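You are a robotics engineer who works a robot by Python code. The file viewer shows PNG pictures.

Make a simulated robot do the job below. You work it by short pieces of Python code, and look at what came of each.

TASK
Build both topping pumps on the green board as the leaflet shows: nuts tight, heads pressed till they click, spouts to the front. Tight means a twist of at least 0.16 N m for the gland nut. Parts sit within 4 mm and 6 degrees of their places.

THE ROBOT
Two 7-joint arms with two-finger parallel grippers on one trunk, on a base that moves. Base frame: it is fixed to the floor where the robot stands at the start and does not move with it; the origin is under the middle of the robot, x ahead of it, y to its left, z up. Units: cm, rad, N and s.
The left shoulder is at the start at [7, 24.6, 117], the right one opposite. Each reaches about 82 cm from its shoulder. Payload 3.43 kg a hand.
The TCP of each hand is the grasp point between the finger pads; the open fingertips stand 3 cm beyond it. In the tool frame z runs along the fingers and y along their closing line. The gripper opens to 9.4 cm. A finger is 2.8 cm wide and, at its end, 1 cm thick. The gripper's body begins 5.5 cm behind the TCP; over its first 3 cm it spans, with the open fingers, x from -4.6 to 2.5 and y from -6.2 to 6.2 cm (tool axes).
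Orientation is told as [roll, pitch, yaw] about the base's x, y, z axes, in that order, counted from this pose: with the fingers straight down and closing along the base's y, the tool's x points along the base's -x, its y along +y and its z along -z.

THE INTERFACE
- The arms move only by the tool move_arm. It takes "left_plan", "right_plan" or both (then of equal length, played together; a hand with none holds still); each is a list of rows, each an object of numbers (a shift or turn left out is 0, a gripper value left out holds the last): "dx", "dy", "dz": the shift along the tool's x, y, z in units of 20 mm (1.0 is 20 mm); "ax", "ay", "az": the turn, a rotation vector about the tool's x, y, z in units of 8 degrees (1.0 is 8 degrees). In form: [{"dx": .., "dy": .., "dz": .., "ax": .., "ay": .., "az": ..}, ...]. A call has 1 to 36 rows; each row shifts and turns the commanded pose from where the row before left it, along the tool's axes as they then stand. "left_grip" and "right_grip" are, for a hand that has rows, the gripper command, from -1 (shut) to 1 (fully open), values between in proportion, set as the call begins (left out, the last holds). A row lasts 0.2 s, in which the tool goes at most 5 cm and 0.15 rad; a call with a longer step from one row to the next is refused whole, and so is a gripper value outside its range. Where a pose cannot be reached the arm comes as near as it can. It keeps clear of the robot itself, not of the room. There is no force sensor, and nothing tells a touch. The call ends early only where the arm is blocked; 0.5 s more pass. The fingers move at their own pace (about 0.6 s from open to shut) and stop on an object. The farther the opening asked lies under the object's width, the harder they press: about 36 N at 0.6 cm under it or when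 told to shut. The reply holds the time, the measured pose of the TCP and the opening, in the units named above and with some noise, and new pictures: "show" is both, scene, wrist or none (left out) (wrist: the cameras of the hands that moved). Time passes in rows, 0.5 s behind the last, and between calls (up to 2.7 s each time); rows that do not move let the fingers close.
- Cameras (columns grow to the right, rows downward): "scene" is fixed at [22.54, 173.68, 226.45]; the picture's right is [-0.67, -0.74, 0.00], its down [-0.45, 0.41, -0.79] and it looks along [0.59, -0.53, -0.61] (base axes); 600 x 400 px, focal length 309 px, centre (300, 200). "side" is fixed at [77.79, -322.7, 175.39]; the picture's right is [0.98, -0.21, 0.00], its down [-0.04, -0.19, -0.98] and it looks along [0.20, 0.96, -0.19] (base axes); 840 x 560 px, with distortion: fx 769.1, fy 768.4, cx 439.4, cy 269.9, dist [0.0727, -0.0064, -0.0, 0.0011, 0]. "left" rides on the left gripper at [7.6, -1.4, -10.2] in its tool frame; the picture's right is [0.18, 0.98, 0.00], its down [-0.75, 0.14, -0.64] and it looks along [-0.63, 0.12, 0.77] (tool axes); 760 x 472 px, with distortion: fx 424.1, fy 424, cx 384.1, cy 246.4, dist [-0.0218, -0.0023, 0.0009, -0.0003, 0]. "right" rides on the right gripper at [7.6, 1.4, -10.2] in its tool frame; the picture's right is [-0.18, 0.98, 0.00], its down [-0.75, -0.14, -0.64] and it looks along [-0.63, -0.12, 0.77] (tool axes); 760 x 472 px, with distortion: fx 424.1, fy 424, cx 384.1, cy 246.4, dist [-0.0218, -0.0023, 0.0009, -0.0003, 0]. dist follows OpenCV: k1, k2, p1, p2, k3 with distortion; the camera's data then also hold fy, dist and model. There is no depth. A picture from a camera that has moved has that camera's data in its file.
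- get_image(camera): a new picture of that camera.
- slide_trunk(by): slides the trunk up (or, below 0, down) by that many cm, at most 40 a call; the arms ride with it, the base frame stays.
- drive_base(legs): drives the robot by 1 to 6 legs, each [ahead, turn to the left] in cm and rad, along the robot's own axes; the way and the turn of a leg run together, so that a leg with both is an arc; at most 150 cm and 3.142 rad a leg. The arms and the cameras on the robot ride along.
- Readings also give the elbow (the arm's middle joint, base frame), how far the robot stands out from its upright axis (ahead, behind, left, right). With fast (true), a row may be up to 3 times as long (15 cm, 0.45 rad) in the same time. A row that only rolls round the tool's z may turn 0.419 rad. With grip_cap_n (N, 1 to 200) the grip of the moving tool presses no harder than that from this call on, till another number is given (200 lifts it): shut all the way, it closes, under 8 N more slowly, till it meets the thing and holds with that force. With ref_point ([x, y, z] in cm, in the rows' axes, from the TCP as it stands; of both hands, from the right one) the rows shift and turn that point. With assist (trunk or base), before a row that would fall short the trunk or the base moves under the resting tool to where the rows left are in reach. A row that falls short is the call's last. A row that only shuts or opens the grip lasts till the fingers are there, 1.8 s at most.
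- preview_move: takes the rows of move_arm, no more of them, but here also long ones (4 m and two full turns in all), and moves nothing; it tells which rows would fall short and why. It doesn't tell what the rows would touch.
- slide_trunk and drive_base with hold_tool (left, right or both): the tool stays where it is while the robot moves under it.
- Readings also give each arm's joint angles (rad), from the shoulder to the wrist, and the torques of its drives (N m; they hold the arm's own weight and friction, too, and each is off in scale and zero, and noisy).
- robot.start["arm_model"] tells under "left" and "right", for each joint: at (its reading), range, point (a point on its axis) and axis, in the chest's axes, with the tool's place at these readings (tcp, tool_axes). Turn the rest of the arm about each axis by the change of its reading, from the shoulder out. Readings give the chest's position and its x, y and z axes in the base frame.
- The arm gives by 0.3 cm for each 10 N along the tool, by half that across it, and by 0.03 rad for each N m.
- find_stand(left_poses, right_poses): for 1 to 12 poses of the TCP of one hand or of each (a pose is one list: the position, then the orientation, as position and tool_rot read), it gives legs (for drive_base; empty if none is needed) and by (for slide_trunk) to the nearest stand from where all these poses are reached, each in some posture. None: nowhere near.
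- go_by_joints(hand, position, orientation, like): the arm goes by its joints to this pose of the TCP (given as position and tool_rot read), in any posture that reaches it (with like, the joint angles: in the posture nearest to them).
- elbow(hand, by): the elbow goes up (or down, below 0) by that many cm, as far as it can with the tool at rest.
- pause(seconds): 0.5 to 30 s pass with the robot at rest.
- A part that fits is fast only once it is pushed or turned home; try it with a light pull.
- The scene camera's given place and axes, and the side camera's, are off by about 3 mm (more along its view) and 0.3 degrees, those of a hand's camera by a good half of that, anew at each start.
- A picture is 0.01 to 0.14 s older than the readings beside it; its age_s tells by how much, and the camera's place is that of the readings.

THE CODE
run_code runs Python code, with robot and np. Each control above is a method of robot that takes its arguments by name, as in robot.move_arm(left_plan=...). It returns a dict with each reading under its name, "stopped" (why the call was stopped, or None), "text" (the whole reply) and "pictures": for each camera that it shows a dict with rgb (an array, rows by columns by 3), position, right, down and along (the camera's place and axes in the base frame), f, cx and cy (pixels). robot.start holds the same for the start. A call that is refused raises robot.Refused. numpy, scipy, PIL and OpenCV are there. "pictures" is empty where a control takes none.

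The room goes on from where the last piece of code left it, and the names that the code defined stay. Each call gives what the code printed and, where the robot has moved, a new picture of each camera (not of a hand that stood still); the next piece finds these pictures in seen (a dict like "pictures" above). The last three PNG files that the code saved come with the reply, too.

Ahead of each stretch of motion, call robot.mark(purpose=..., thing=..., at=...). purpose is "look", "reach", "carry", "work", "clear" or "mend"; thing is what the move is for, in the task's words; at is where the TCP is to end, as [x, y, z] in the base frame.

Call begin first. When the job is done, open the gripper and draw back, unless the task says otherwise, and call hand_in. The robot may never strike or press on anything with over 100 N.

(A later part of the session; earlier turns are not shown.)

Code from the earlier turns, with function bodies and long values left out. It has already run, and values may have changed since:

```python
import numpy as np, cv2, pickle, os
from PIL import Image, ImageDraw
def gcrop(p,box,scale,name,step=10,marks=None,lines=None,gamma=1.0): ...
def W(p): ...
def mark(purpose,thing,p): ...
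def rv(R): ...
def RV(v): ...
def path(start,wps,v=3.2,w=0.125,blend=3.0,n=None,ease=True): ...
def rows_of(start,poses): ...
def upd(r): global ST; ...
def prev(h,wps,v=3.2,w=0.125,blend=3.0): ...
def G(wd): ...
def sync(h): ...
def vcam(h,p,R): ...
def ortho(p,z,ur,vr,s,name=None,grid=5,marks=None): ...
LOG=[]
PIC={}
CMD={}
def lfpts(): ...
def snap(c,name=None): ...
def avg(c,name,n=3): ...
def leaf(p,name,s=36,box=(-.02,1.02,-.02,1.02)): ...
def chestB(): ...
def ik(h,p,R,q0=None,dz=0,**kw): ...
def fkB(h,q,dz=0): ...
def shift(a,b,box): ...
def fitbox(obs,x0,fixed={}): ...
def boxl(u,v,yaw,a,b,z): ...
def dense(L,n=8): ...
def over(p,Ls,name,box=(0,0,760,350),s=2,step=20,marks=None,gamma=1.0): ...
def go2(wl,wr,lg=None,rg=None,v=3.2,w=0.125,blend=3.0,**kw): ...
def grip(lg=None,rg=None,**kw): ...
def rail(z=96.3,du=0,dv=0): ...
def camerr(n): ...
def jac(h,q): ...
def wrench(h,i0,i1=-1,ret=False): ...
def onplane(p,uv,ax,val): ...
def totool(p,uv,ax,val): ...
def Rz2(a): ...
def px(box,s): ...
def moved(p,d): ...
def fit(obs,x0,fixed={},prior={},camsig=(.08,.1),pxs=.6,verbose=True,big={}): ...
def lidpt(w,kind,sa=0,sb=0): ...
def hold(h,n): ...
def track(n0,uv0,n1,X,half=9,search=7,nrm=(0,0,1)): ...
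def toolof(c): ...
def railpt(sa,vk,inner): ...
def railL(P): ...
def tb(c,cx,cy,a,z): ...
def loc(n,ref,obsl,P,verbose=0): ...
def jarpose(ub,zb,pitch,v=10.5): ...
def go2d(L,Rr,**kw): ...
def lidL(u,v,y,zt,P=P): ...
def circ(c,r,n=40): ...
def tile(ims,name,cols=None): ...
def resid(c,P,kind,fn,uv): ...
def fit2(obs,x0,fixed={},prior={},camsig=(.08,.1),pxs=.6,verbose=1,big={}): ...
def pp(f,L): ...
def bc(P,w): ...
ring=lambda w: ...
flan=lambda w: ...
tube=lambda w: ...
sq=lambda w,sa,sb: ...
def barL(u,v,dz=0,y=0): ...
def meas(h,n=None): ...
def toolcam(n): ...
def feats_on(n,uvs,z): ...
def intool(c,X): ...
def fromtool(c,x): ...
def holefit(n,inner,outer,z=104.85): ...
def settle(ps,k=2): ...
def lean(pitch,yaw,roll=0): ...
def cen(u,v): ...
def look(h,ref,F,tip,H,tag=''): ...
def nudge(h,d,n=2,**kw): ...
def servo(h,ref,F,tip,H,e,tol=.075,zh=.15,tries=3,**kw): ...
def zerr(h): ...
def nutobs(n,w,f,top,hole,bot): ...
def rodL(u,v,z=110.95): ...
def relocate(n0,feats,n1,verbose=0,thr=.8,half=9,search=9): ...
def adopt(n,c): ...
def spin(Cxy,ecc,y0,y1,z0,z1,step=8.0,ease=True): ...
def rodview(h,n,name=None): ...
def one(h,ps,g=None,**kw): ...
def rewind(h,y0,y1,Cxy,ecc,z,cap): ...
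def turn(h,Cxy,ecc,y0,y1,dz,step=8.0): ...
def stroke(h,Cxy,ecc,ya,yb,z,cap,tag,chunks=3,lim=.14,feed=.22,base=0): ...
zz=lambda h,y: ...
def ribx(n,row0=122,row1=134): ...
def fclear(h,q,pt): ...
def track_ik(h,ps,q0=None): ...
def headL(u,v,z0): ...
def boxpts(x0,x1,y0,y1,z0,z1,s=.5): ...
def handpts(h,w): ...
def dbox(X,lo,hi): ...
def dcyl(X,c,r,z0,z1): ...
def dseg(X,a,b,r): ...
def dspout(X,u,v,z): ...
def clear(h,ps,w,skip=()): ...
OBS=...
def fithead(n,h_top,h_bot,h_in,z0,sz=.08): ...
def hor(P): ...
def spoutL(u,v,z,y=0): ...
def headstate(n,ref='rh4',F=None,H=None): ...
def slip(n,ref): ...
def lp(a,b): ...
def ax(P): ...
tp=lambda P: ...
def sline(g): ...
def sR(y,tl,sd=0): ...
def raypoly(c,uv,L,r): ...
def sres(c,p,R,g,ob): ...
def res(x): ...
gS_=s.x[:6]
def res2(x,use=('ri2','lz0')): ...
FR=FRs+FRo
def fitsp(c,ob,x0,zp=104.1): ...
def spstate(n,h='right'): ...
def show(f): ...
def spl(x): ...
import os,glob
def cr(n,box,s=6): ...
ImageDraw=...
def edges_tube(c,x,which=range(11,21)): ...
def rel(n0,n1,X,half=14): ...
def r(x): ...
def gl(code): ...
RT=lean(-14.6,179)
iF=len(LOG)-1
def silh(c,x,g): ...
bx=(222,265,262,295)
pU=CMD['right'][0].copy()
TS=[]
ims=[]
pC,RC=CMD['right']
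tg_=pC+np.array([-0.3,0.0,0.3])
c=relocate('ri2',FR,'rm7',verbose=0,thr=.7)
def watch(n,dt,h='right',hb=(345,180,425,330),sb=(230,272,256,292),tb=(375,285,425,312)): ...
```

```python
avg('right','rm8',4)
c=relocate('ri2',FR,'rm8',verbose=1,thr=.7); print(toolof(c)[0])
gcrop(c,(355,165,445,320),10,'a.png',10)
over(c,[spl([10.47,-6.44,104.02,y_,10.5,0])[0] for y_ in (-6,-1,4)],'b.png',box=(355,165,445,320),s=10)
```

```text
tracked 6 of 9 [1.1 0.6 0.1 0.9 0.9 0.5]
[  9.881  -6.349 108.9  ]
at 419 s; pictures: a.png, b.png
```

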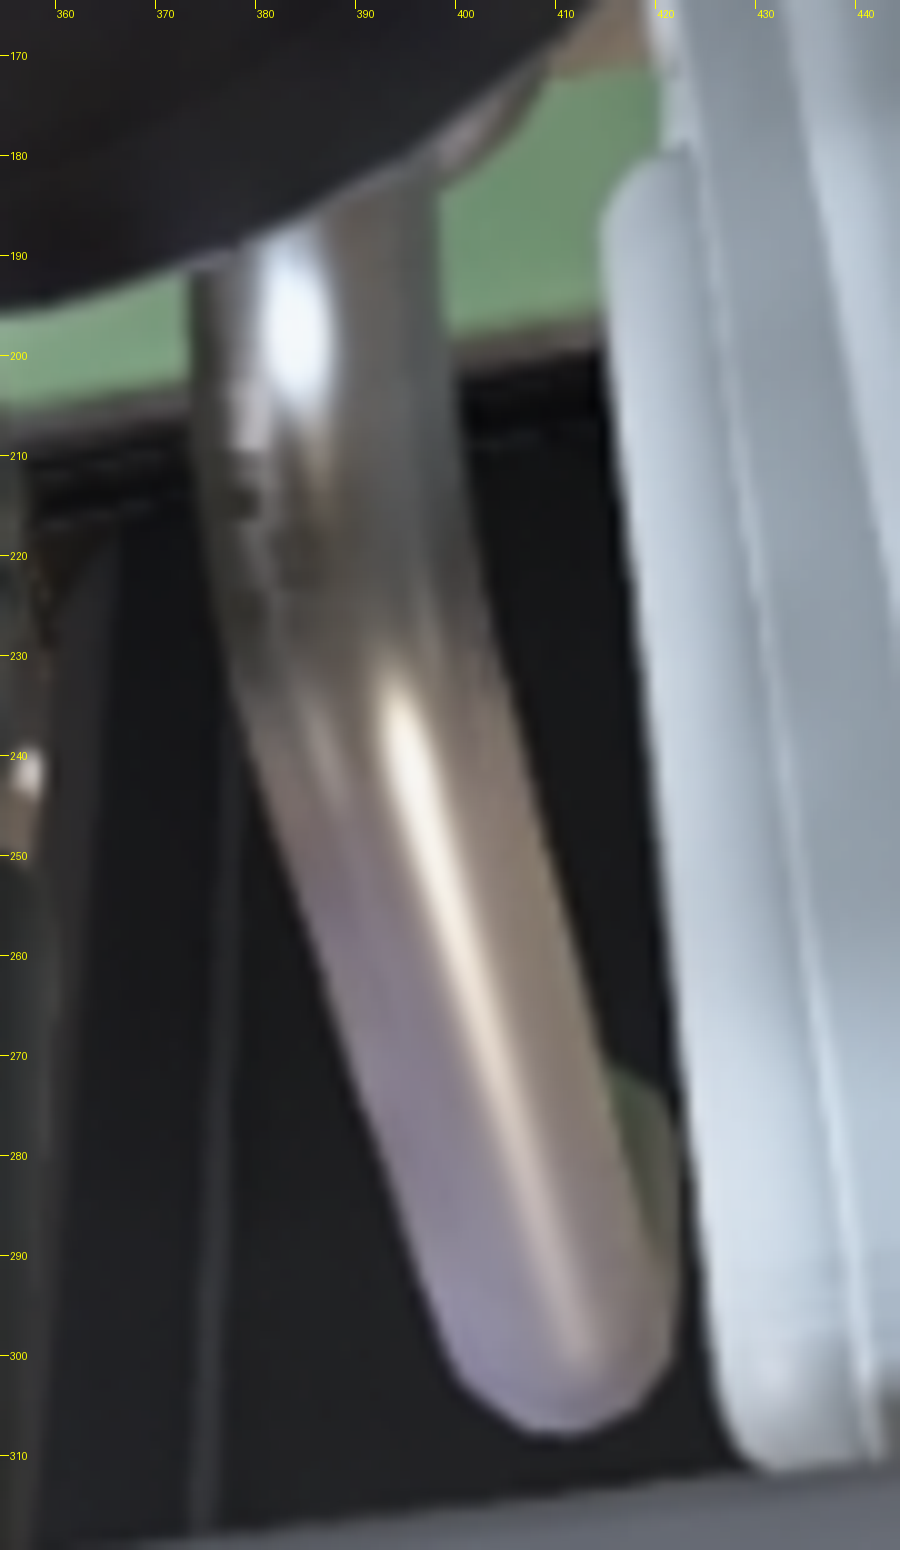

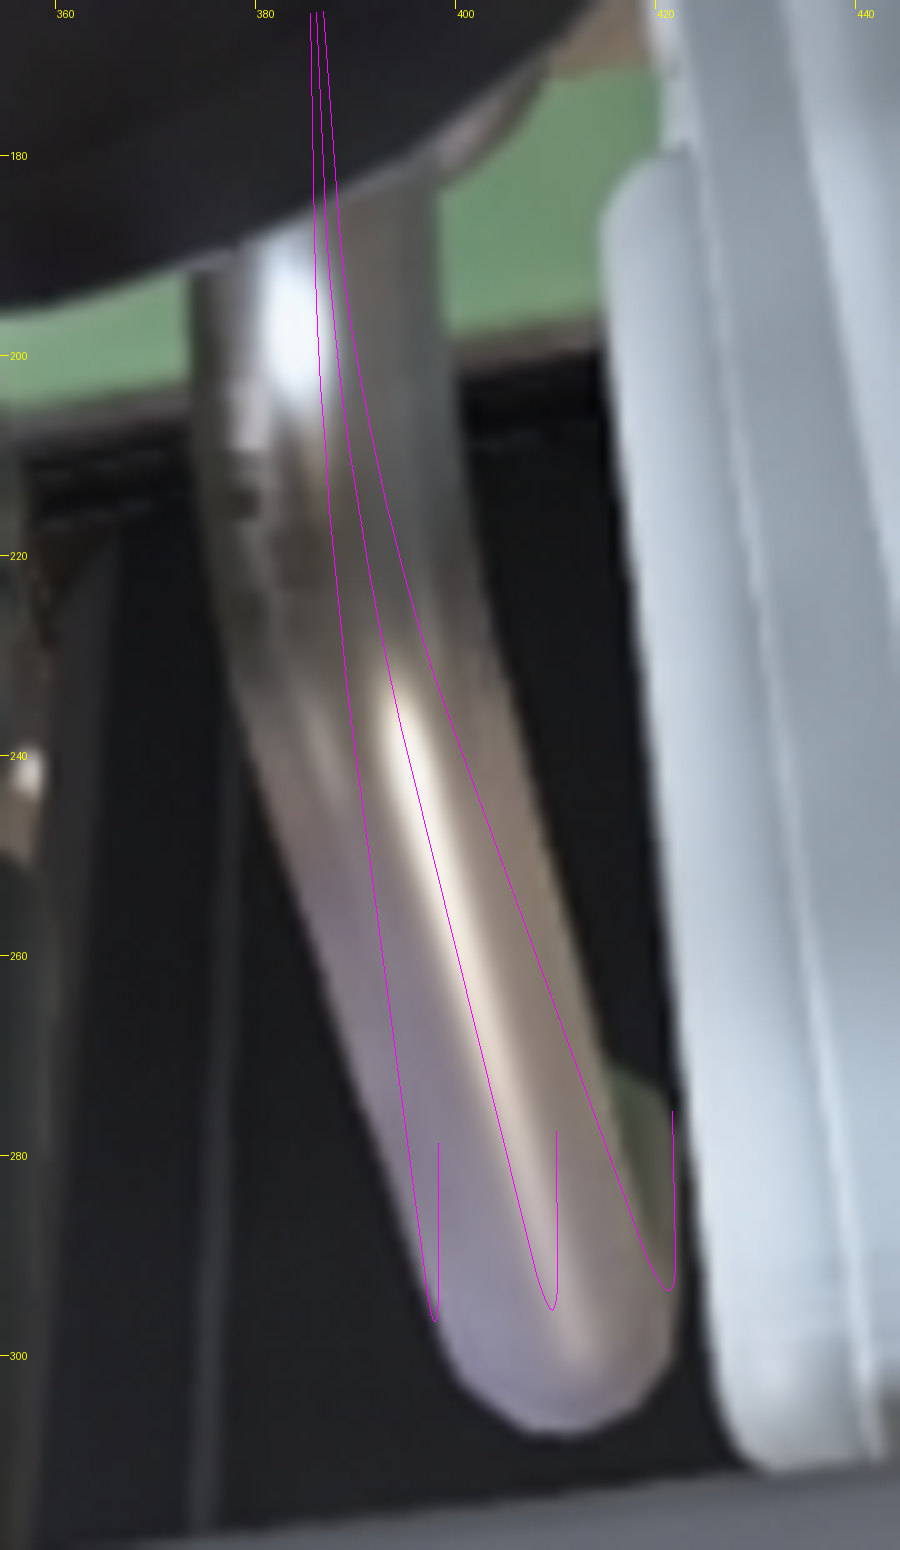

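```python
from scipy.spatial import cKDTree
def obst(x):
    Lc_=sline(gS_)@sR(*x[3:6]).T+np.array(x[:3]); D=np.vstack([np.linspace(Lc_[i],Lc_[i+1],8) for i in range(len(Lc_)-1)])
    T_=cKDTree(D); return lambda X: T_.query(X)[0]-.43
OBS['spRn']=obst([10.47,-6.44,104.02,-.5,10.5,0]); OBS['spLn']=obst([10.54,6.28,104.03,8,11,0])
pC,RC=CMD['right']
slvL=np.array([10.54,6.28,104.03]); gL_=slvL-RT@np.array([.33,.035,5.05]); cL_=gL_-np.array([.09,.03,.08]); print(gL_,cL_,pC)
ps=path(CMD['right'],[(pC+[-.3,0,4.6],lean(-5,179)),(cL_-RT[:,2]*4.8,RT),(cL_,RT)],v=1.9,blend=1.3)
for p_,R_ in ps: print(np.round(p_,2),np.round(np.degrees(rv(RT.T@R_)),1))
pv=robot.preview_move(right_plan=rows_of(CMD['right'],ps))['text'][:200]; print(pv)
clear('right',ps,2.6,skip=('spL','spR','spL2'))
```

```text
[  8.948   6.321 108.834] [  8.858   6.291 108.754] [  9.724  -6.377 108.95 ]
[  9.68  -6.38 109.59] [ -0.2 -11.1   0. ]
[  9.59  -6.38 110.95] [ -0.2 -10.6  -0. ]
[  9.47  -6.33 112.71] [-0.2 -9.9  0. ]
[  9.28  -5.34 113.52] [-0.2 -8.8 -0. ]
[  9.03  -3.55 113.52] [-0.1 -7.5  0. ]
[  8.78  -1.75 113.49] [-0.1 -6.1 -0. ]
[  8.52   0.05 113.47] [-0.1 -4.7  0. ]
[  8.27   1.85 113.45] [-0.1 -3.4  0. ]
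[  8.02   3.66 113.43] [-0. -2. -0.]
[  7.78   5.42 113.37] [-0.  -0.7  0. ]
[  7.9    6.27 112.43] [-0. -0. -0.]
[  8.35   6.29 110.69] [0. 0. 0.]
[  8.7    6.29 109.37] [0. 0. 0.]
[  8.86   6.29 108.75] [0. 0. 0.]
every row is in reach
right [((0.45, 13), ('fing', 'spLn')), ((0.8, 0), ('fing', 'spRn')), ((1.27, 0), ('fing', 'nutR')), ((1.57, 13), ('fing', 'nutL')), ((1.78, 13), ('fing', 'lids')), ((2.21, 3), ('fing', 'headR')), ((2.37, 3), ('fing', 'rodR'))]
at 419 s; pictures: scene, side
```

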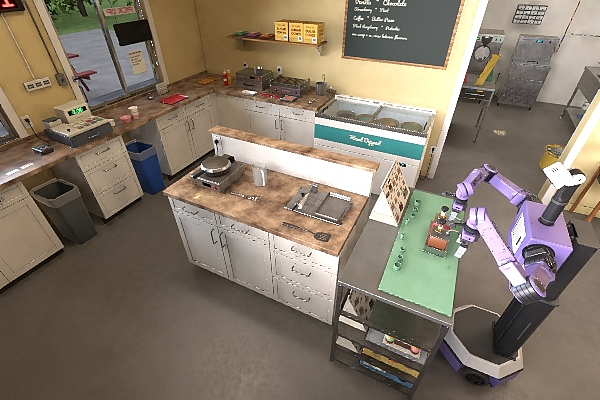

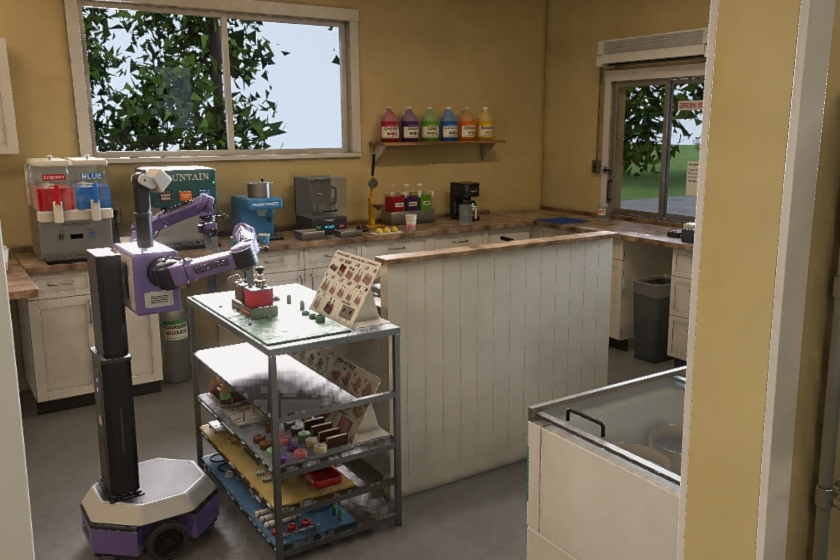

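```python
RT2=lean(-19.5,179.2); assert abs(RT2[0,0]-np.cos(np.radians(19.5)))<.01
gL_=slvL-RT2@np.array([.25,.035,5.1]); cL_=gL_-np.array([.09,.03,.08]); print(gL_,cL_)
ps=path(CMD['right'],[(pC+[-.3,0,4.6],lean(-5,179)),(cL_-RT2[:,2]*4.9,RT2),(cL_,RT2)],v=1.9,blend=1.3); assert len(ps)<18
pv=robot.preview_move(right_plan=rows_of(CMD['right'],ps))['text'][:200]; print(pv); assert 'every row' in pv
clear('right',ps,2.6,skip=('spL','spR','spL2'))
mark('mend','chocolate spout',cL_)
one('right',ps,grip_cap_n=24)
avg('right','rn0'); avg('side','sdY',4); iF=len(LOG)-1
print(zerr('right'),ST['right_gripper_width'],ST['right_elbow'])
c=PIC['rn0']
over(c,spl([10.54,6.28,104.03,8,11,0])+spl([10.47,-6.44,104.02,-.5,10.5,0]),'a.png',box=(160,0,760,350),s=3)
```

```text
[  8.602   6.318 108.754] [  8.512   6.288 108.674]
every row is in reach
right [((0.4, 12), ('fing', 'spLn')), ((0.8, 0), ('fing', 'spRn')), ((1.27, 0), ('fing', 'nutR')), ((1.7, 13), ('fing', 'nutL')), ((1.73, 13), ('fing', 'lids')), ((2.22, 2), ('fing', 'headR')), ((2.42, 3), ('fing', 'rodR'))]
[-0.056  0.054  0.056] 2.57 [64.61, -8.79, 126.36]
at 422 s; pictures: scene, right, side, a.png
```

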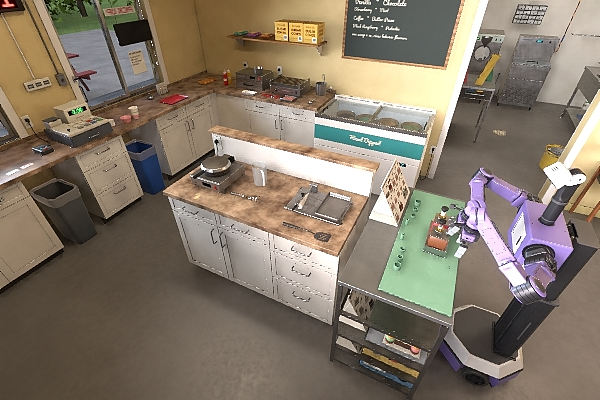

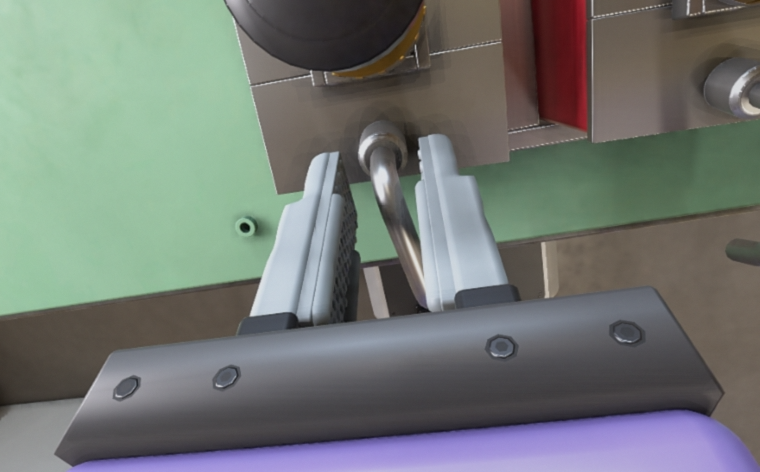

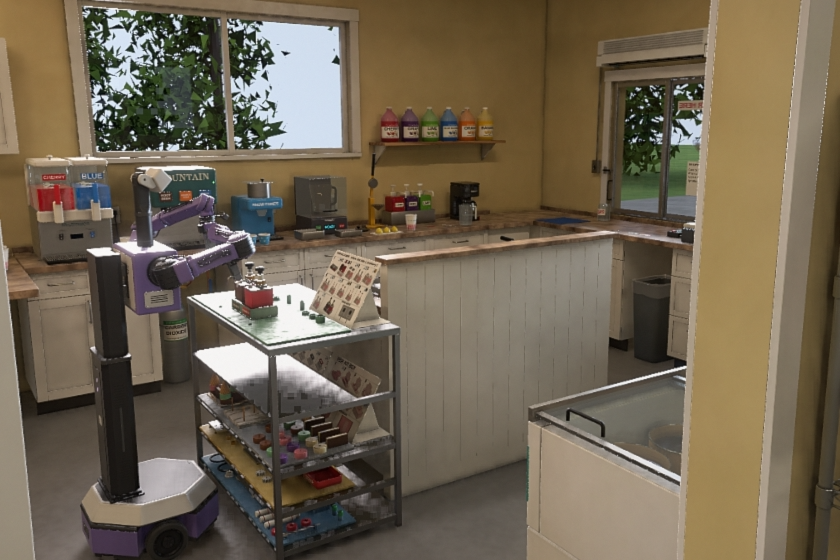

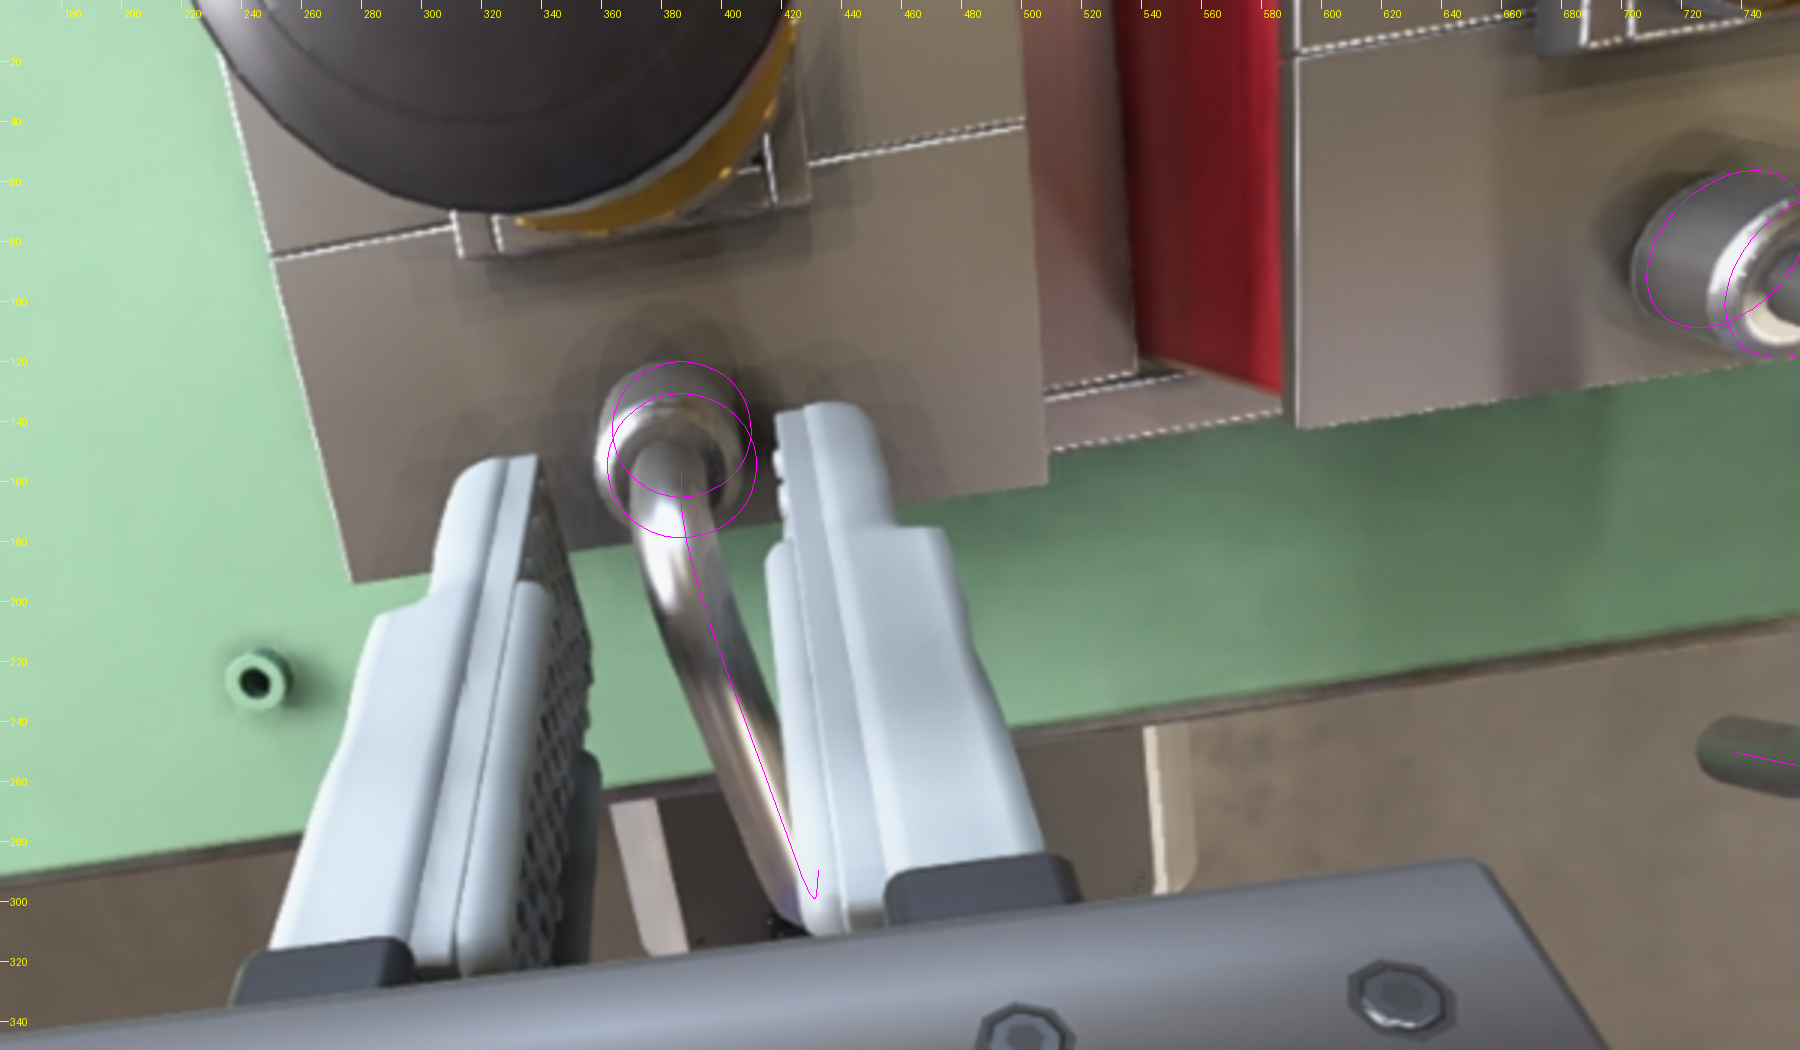

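```python
mark('mend','chocolate spout',cL_)
one('right',[CMD['right']],g=-1)
avg('right','rn1'); avg('side','sdZ',4); wrench('right',iF)
print(ST['right_gripper_width'],zerr('right'))
FN=feats_on('rn0',[(276.5,193.5),(508.5,160.5),(250,86),(500.5,41),(592,142),(592,17)],103.87)
FN=list(FN)+list(feats_on('rn0',[(313,85.5),(429,67)],104.4))
print(np.round(FN,2))
c=relocate('rn0',FN,'rn1',verbose=1,thr=.7); print(toolof(c)[0],toolof(PIC['rn0'])[0],np.degrees(rv(RT2.T@toolof(c)[1])))
ims=[]
for n in ['rn0','rn1']:
    gcrop(PIC[n],(345,105,425,215),11,'t.png',10); ims.append(Image.open('t.png').copy())
tile(ims,'a.png'); os.remove('t.png')
```

```text
right dtq [-0.08 -0.68  0.11 -0.53  0.05 -0.02 -0.05] F [-1.  -2.3 -0.6] M [ 0.44 -0.26  0.1 ]
0.82 [-0.037  0.023  0.018]
Traceback (most recent call last):
  File "code201", line 7, in <module>
    print(np.round(FN,2))
          ~~~~~~~~^^^^^^
ValueError: setting an array element with a sequence. The requested array has an inhomogeneous shape after 2 dimensions. The detected shape was (8, 2) + inhomogeneous part.
at 423 s; pictures: scene, right, side
```

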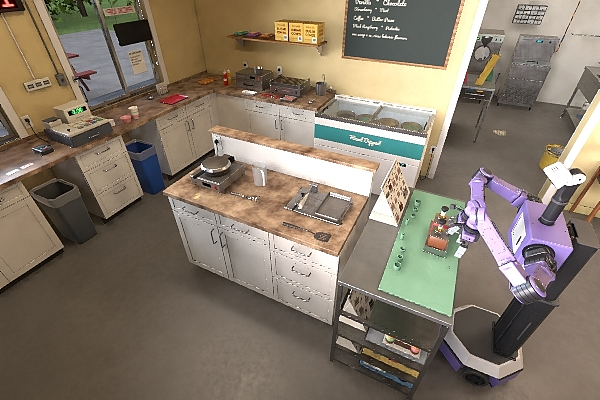

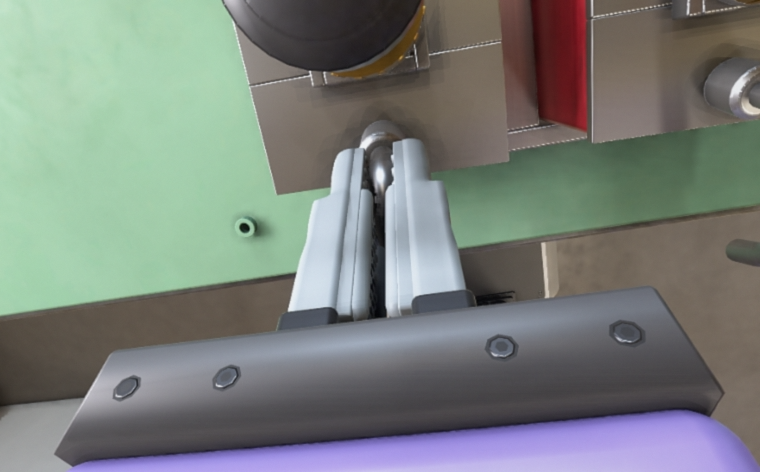

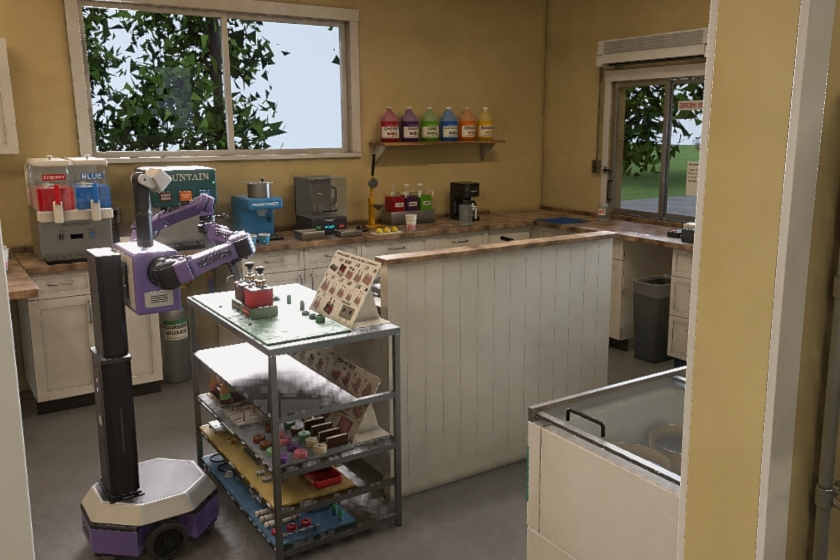

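```python
print(FN)
c=relocate('rn0',FN,'rn1',verbose=1,thr=.7); print(toolof(c)[0],toolof(PIC['rn0'])[0],np.degrees(rv(RT2.T@toolof(c)[1])))
ims=[]
for n in ['rn0','rn1']:
    gcrop(PIC[n],(345,105,425,215),11,'t.png',10); ims.append(Image.open('t.png').copy())
tile(ims,'a.png'); os.remove('t.png')
```

```text
[(array([276.5, 193.5]), array([  9.322,  11.213, 103.87 ])), (array([508.5, 160.5]), array([  9.029,   1.713, 103.87 ])), (array([250.,  86.]), array([ 13.597,  11.079, 103.87 ])), (array([500.5,  41. ]), array([ 13.351,   1.608, 103.87 ])), (array([592., 142.]), array([  9.196,  -1.458, 103.87 ])), (array([592.,  17.]), array([ 13.539,  -1.579, 103.87 ])), (array([313. ,  85.5]), array([ 13.125,   8.543, 104.4  ])), (array([429.,  67.]), array([ 12.948,   4.269, 104.4  ]))]
tracked 8 of 8 [0.  0.1 0.  0.2 0.1 0.1 0.1 0.1]
[  8.671   6.38  108.658] [  8.67    6.398 108.698] [ 0.147 -0.137 -0.018]
at 423 s; pictures: a.png
```

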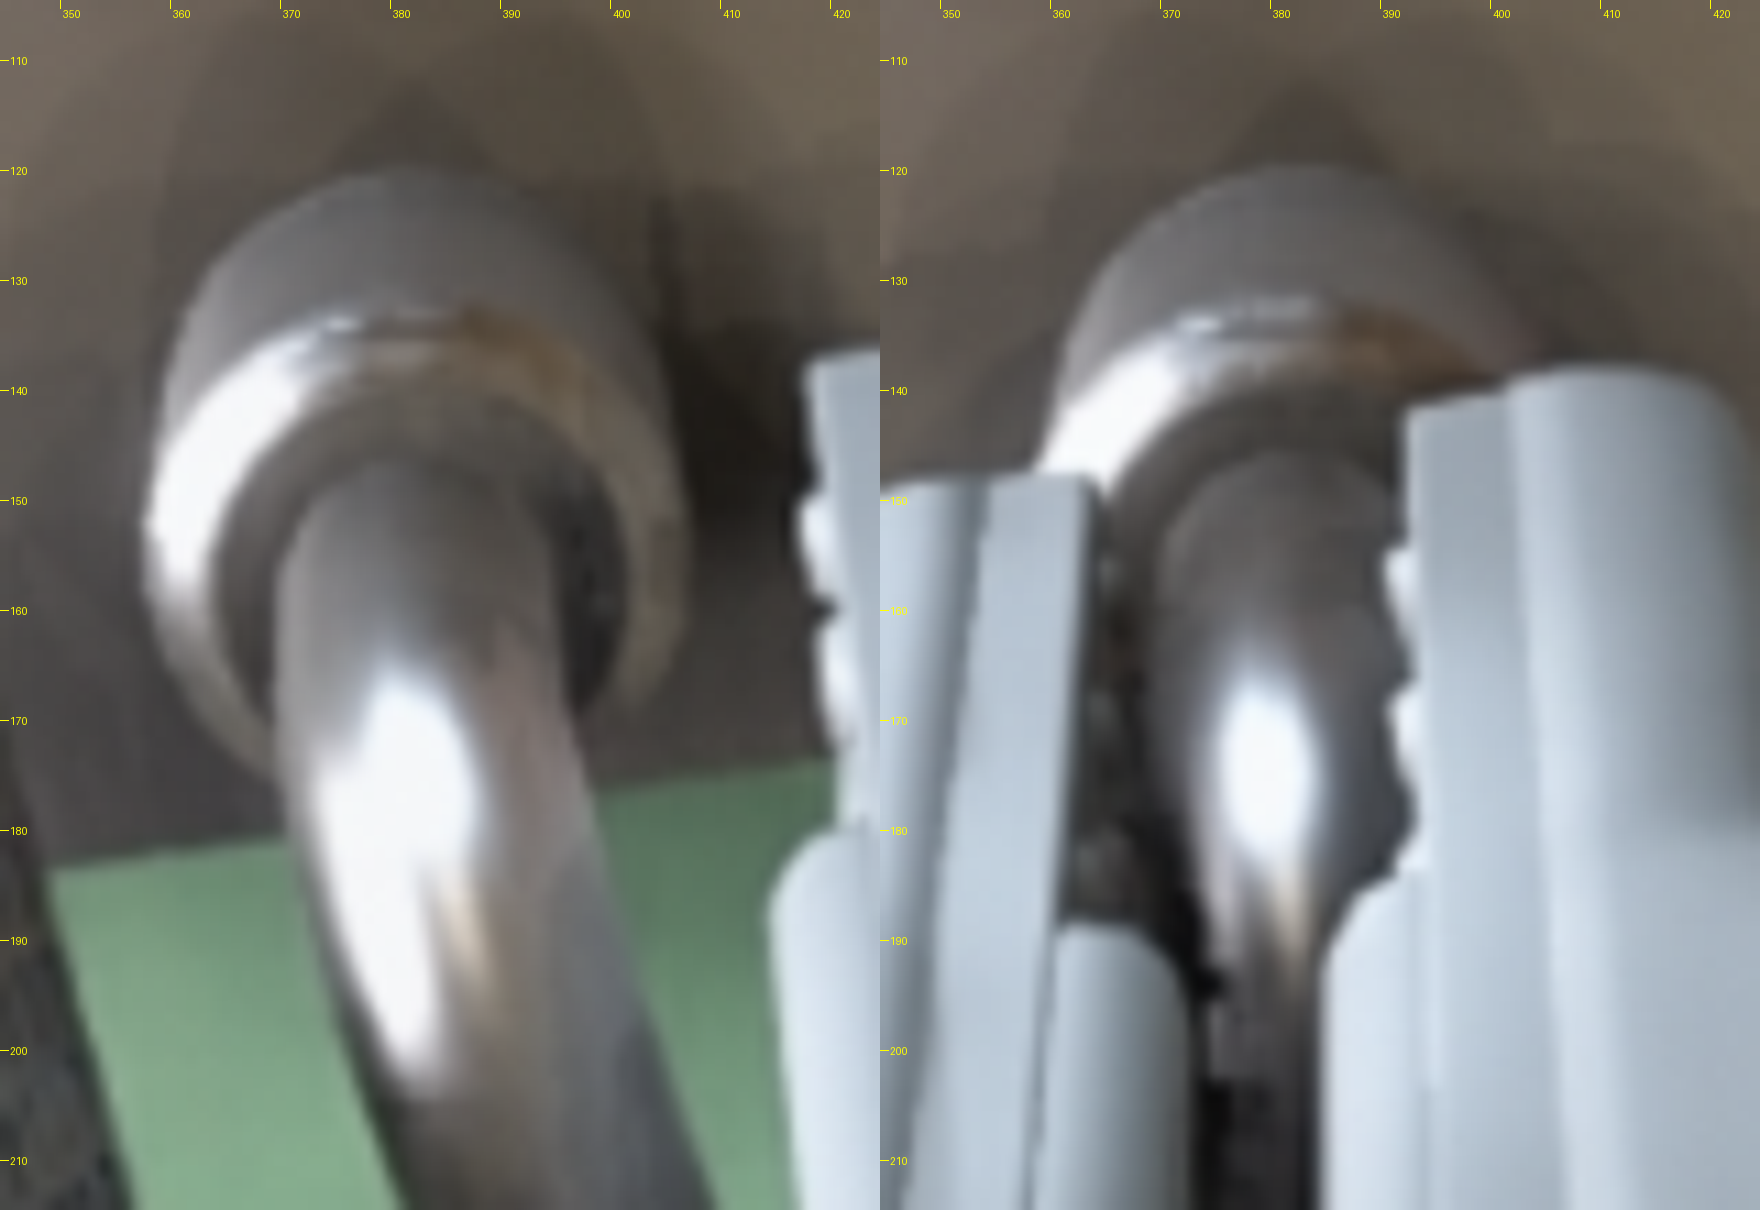

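```python
print(ST['time_s'],ST['right_gripper_width'],CMD['right'][0])
c1=relocate('rn0',FN,'rn1',verbose=0,thr=.7)
pC,RC=CMD['right']; off=toolof(c1)[0]-pC; print(off)
piv=np.array([11.16,6.41,103.47])-off
psU=[]
for t in [.2,.55,.85,1.0]:
    Rr_=RV(np.radians([0,6.0*t,0])); psU.append((piv+Rr_@(pC-piv)+np.array([0.12,0,-0.13])*t*t,Rr_@RC))
print(psU[-1][0]); assert np.abs(psU[-1][1]-lean(-13.5,179.2)).max()<1e-6
pv=robot.preview_move(right_plan=rows_of(CMD['right'],psU))['text'][:200]; print(pv); assert 'every row' in pv
# points of the held spout in the tool frame (bind state, in the frame of rn0)
Rb=sR(-.8,10.8,0); pb_=np.array([10.56,6.41,104.03])
KP={k:intool(c1,pb_+Rb@np.array(v)) for k,v in dict(ctr=(0,0,0),front=(-.88,0,0),back=(.5,0,-.48),up=(0,0,1)).items()}
FL2=[FN[i] for i in (0,1,2,3,6,7)]
def lstate(n):
    avg('right',n); F=wrench('right',iF,ret=True)
    c_=relocate('rn0',FL2,n,verbose=0,thr=.6); P={k:fromtool(c_,v) for k,v in KP.items()}; a_=P['up']-P['ctr']
    print(n,'tilt %.2f side %.2f'%(np.degrees(np.arctan2(-a_[0],a_[2])),np.degrees(np.arctan2(-a_[1],a_[2]))),'front z %.3f'%P['front'][2],'back u %.3f'%(P['back'][0]+(P['back'][2]-103.47)*(-a_[0]/a_[2])),'v %.3f'%P['ctr'][1],'off',toolof(c_)[0]-CMD['right'][0],'w',ST['right_gripper_width'])
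    print('  slip',shift(PIC['rn1'],PIC[n],(362,112,400,146)),'lid vs other lid',shift(PIC['rn1'],PIC[n],(490,145,525,175)) if False else '')
    return c_
lstate('rn1b')
mark('mend','chocolate spout',psU[-1][0])
one('right',psU)
c=lstate('rn2'); avg('side','sdAA',3)
ims=[]
for n in ['rn1','rn2']:
    gcrop(PIC[n],(345,95,425,205),11,'t.png',10); ims.append(Image.open('t.png').copy())
tile(ims,'a.png'); os.remove('t.png')
```

```text
423.3 0.82 [  8.512   6.288 108.674]
[ 0.159  0.091 -0.016]
[  9.188   6.288 108.776]
every row is in reach
right dtq [-0.08 -0.68  0.11 -0.53  0.05 -0.02 -0.05] F [-1.  -2.3 -0.6] M [ 0.44 -0.26  0.1 ]
rn1b tilt 10.80 side -0.15 front z 103.862 back u 11.175 v 6.411 off [ 0.158  0.092 -0.019] w 0.82
  slip [ 0.021 -0.005] lid vs other lid 
right dtq [ 0.87 -0.33  0.2  -1.1  -0.21 -0.2  -0.04] F [-2.4 -2.4 -1.7] M [ 0.56 -0.3   0.09]
rn2 tilt 4.49 side -0.28 front z 103.916 back u 11.182 v 6.415 off [0.083 0.106 0.017] w 0.82
  slip [-0.105  0.431] lid vs other lid
at 424 s; pictures: scene, right, side, a.png
```

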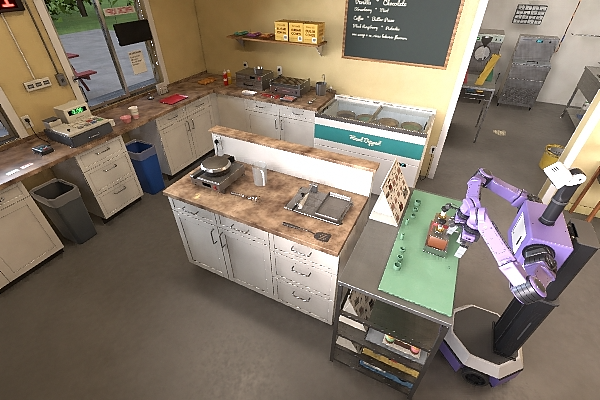

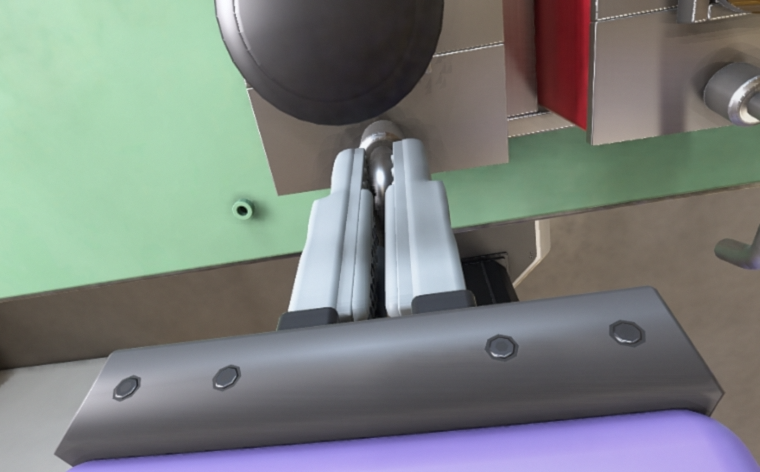

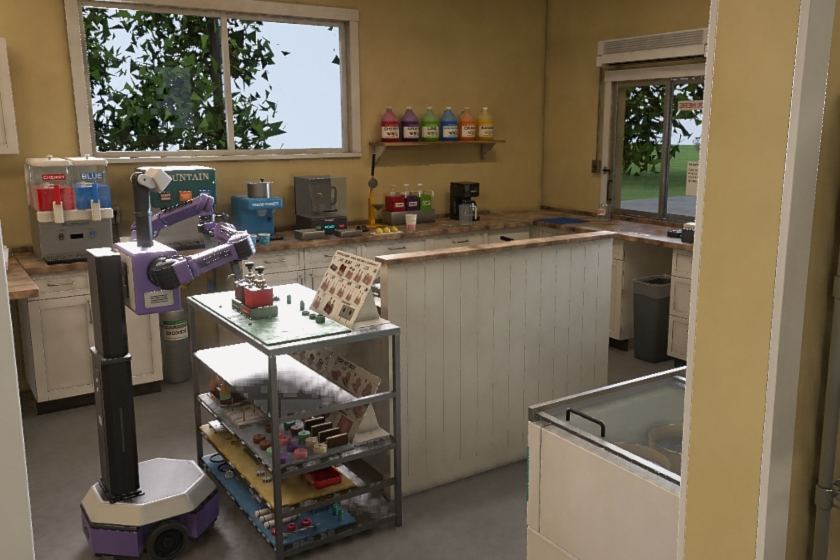

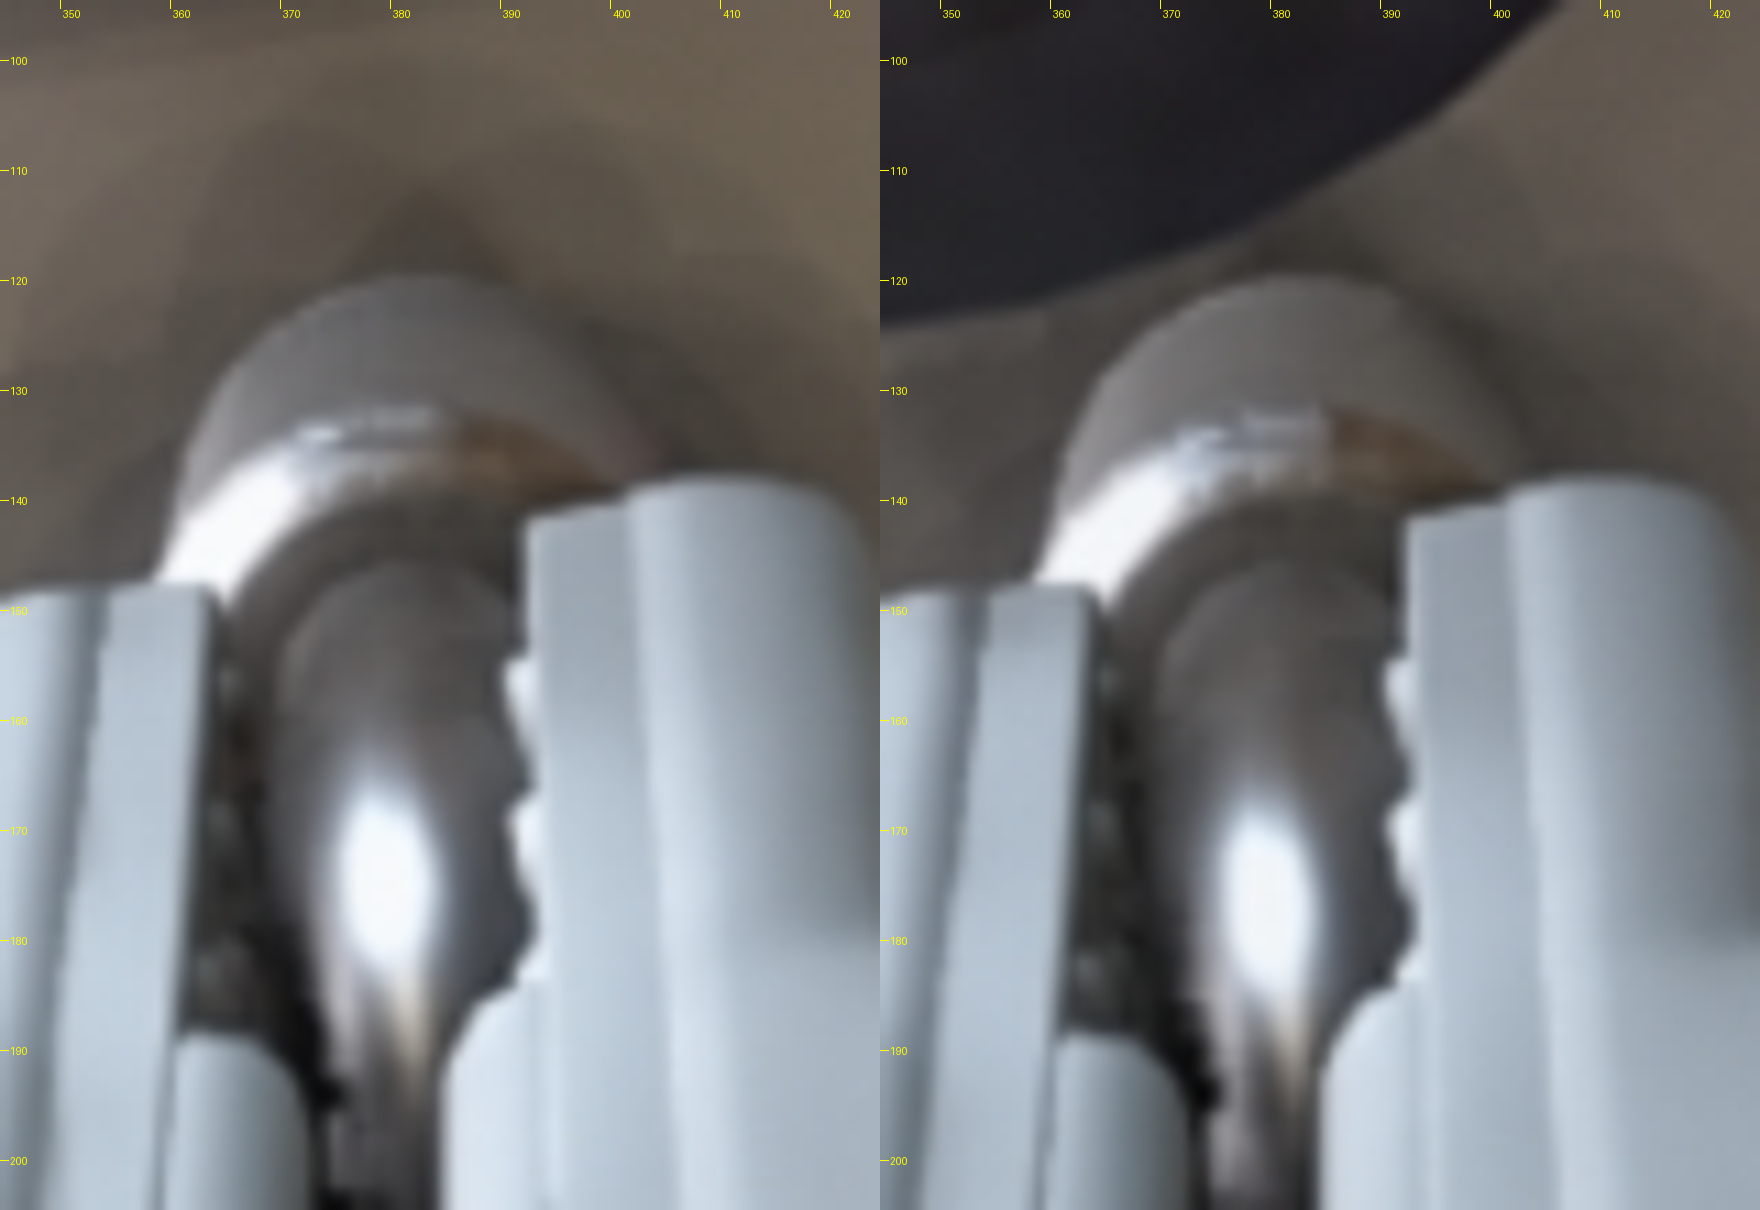

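```python
mark('mend','chocolate spout',CMD['right'][0]+[0.03,0,-0.13])
nudge('right',[0.03,0,-0.13],n=1)
c=lstate('rn3')
```

```text
right dtq [ 0.05 -0.16 -0.71 -1.39 -0.53 -0.22 -0.05] F [-4.3 -2.9  1. ] M [ 0.47 -0.21  0.06]
rn3 tilt 4.49 side -0.18 front z 103.870 back u 11.201 v 6.421 off [0.075 0.102 0.101] w 0.82
  slip [-0.093  0.453] lid vs other lid
at 425 s; pictures: scene, side
```

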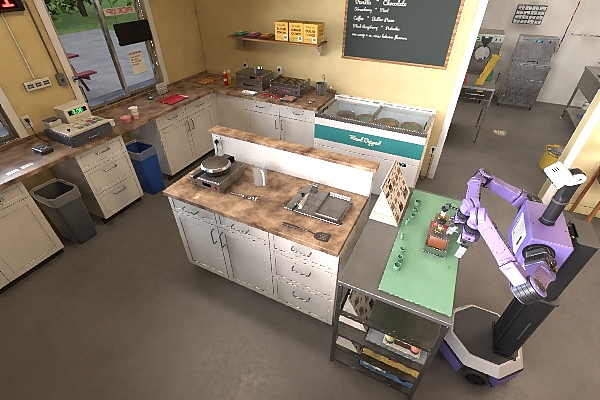

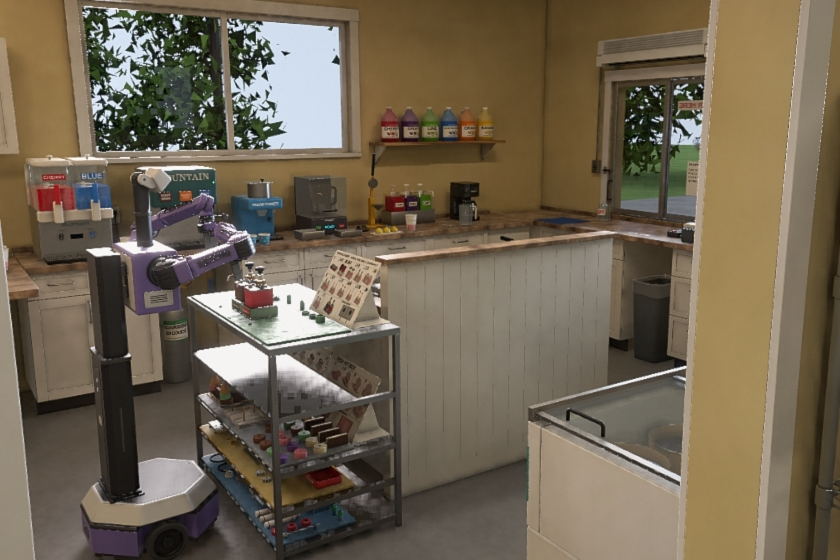

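```python
mark('clear','chocolate spout',CMD['right'][0])
one('right',[CMD['right']],g=G(2.6))
def watch2(n,dts,ref='rn3',pre='x'):
    ims=[]
    for i in range(n):
        nm=f'{pre}{i}'; snap('right',nm); t_=ST['time_s']
        im=Image.fromarray(PIC[nm]['rgb']).crop((350,110,430,325)).resize((240,645),Image.BICUBIC); ImageDraw.Draw(im).text((5,630),str(t_),fill='yellow'); ims.append(im)
        out=[]
        for rf,b_ in [(ref,(490,145,525,178)),(ref,(364,126,396,147)),(pre+'0',(360,128,406,176)),(pre+'0',(385,280,422,312))]:
            try: out.append(np.round(shift(PIC[rf],PIC[nm],b_).astype(float),2).tolist())
            except Exception as e_: out.append('?')
        print(t_,'lid',out[0],'sleeve vs held',out[1],'sleeve vs first',out[2],'nozzle',out[3])
        if i<n-1: upd(robot.pause(seconds=dts[min(i,len(dts)-1)]))
    tile(ims,'a.png',cols=min(n,8))
watch2(8,[.5,.5,1,1,2,2,3])
```

```text
425.8 lid [0.41, 4.3] sleeve vs held [-0.87, 5.2] sleeve vs first [-0.0, 0.0] nozzle [-0.0, -0.0]
426.6 lid [0.36, 4.8] sleeve vs held [-0.14, 8.15] sleeve vs first [0.45, 3.4] nozzle [1.11, 0.65]
427.3 lid [0.56, 6.48] sleeve vs held [0.57, 6.1] sleeve vs first [0.21, 1.67] nozzle [2.05, -0.6]
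428.5 lid [0.7, 6.9] sleeve vs held [0.52, 7.29] sleeve vs first [0.2, 2.84] nozzle [4.49, 0.74]
429.7 lid [1.09, 6.57] sleeve vs held [8.77, -2.9] sleeve vs first [0.94, 8.18] nozzle ?
432.0 lid [1.19, 5.12] sleeve vs held [8.07, 0.85] sleeve vs first [1.87, 10.95] nozzle ?
434.0 lid [1.07, 6.63] sleeve vs held [8.08, 0.87] sleeve vs first [1.86, 10.94] nozzle ?
437.0 lid [1.4, 4.79] sleeve vs held [8.01, 0.94] sleeve vs first [1.86, 10.97] nozzle ?
at 437 s; pictures: scene, right, side, a.png
```

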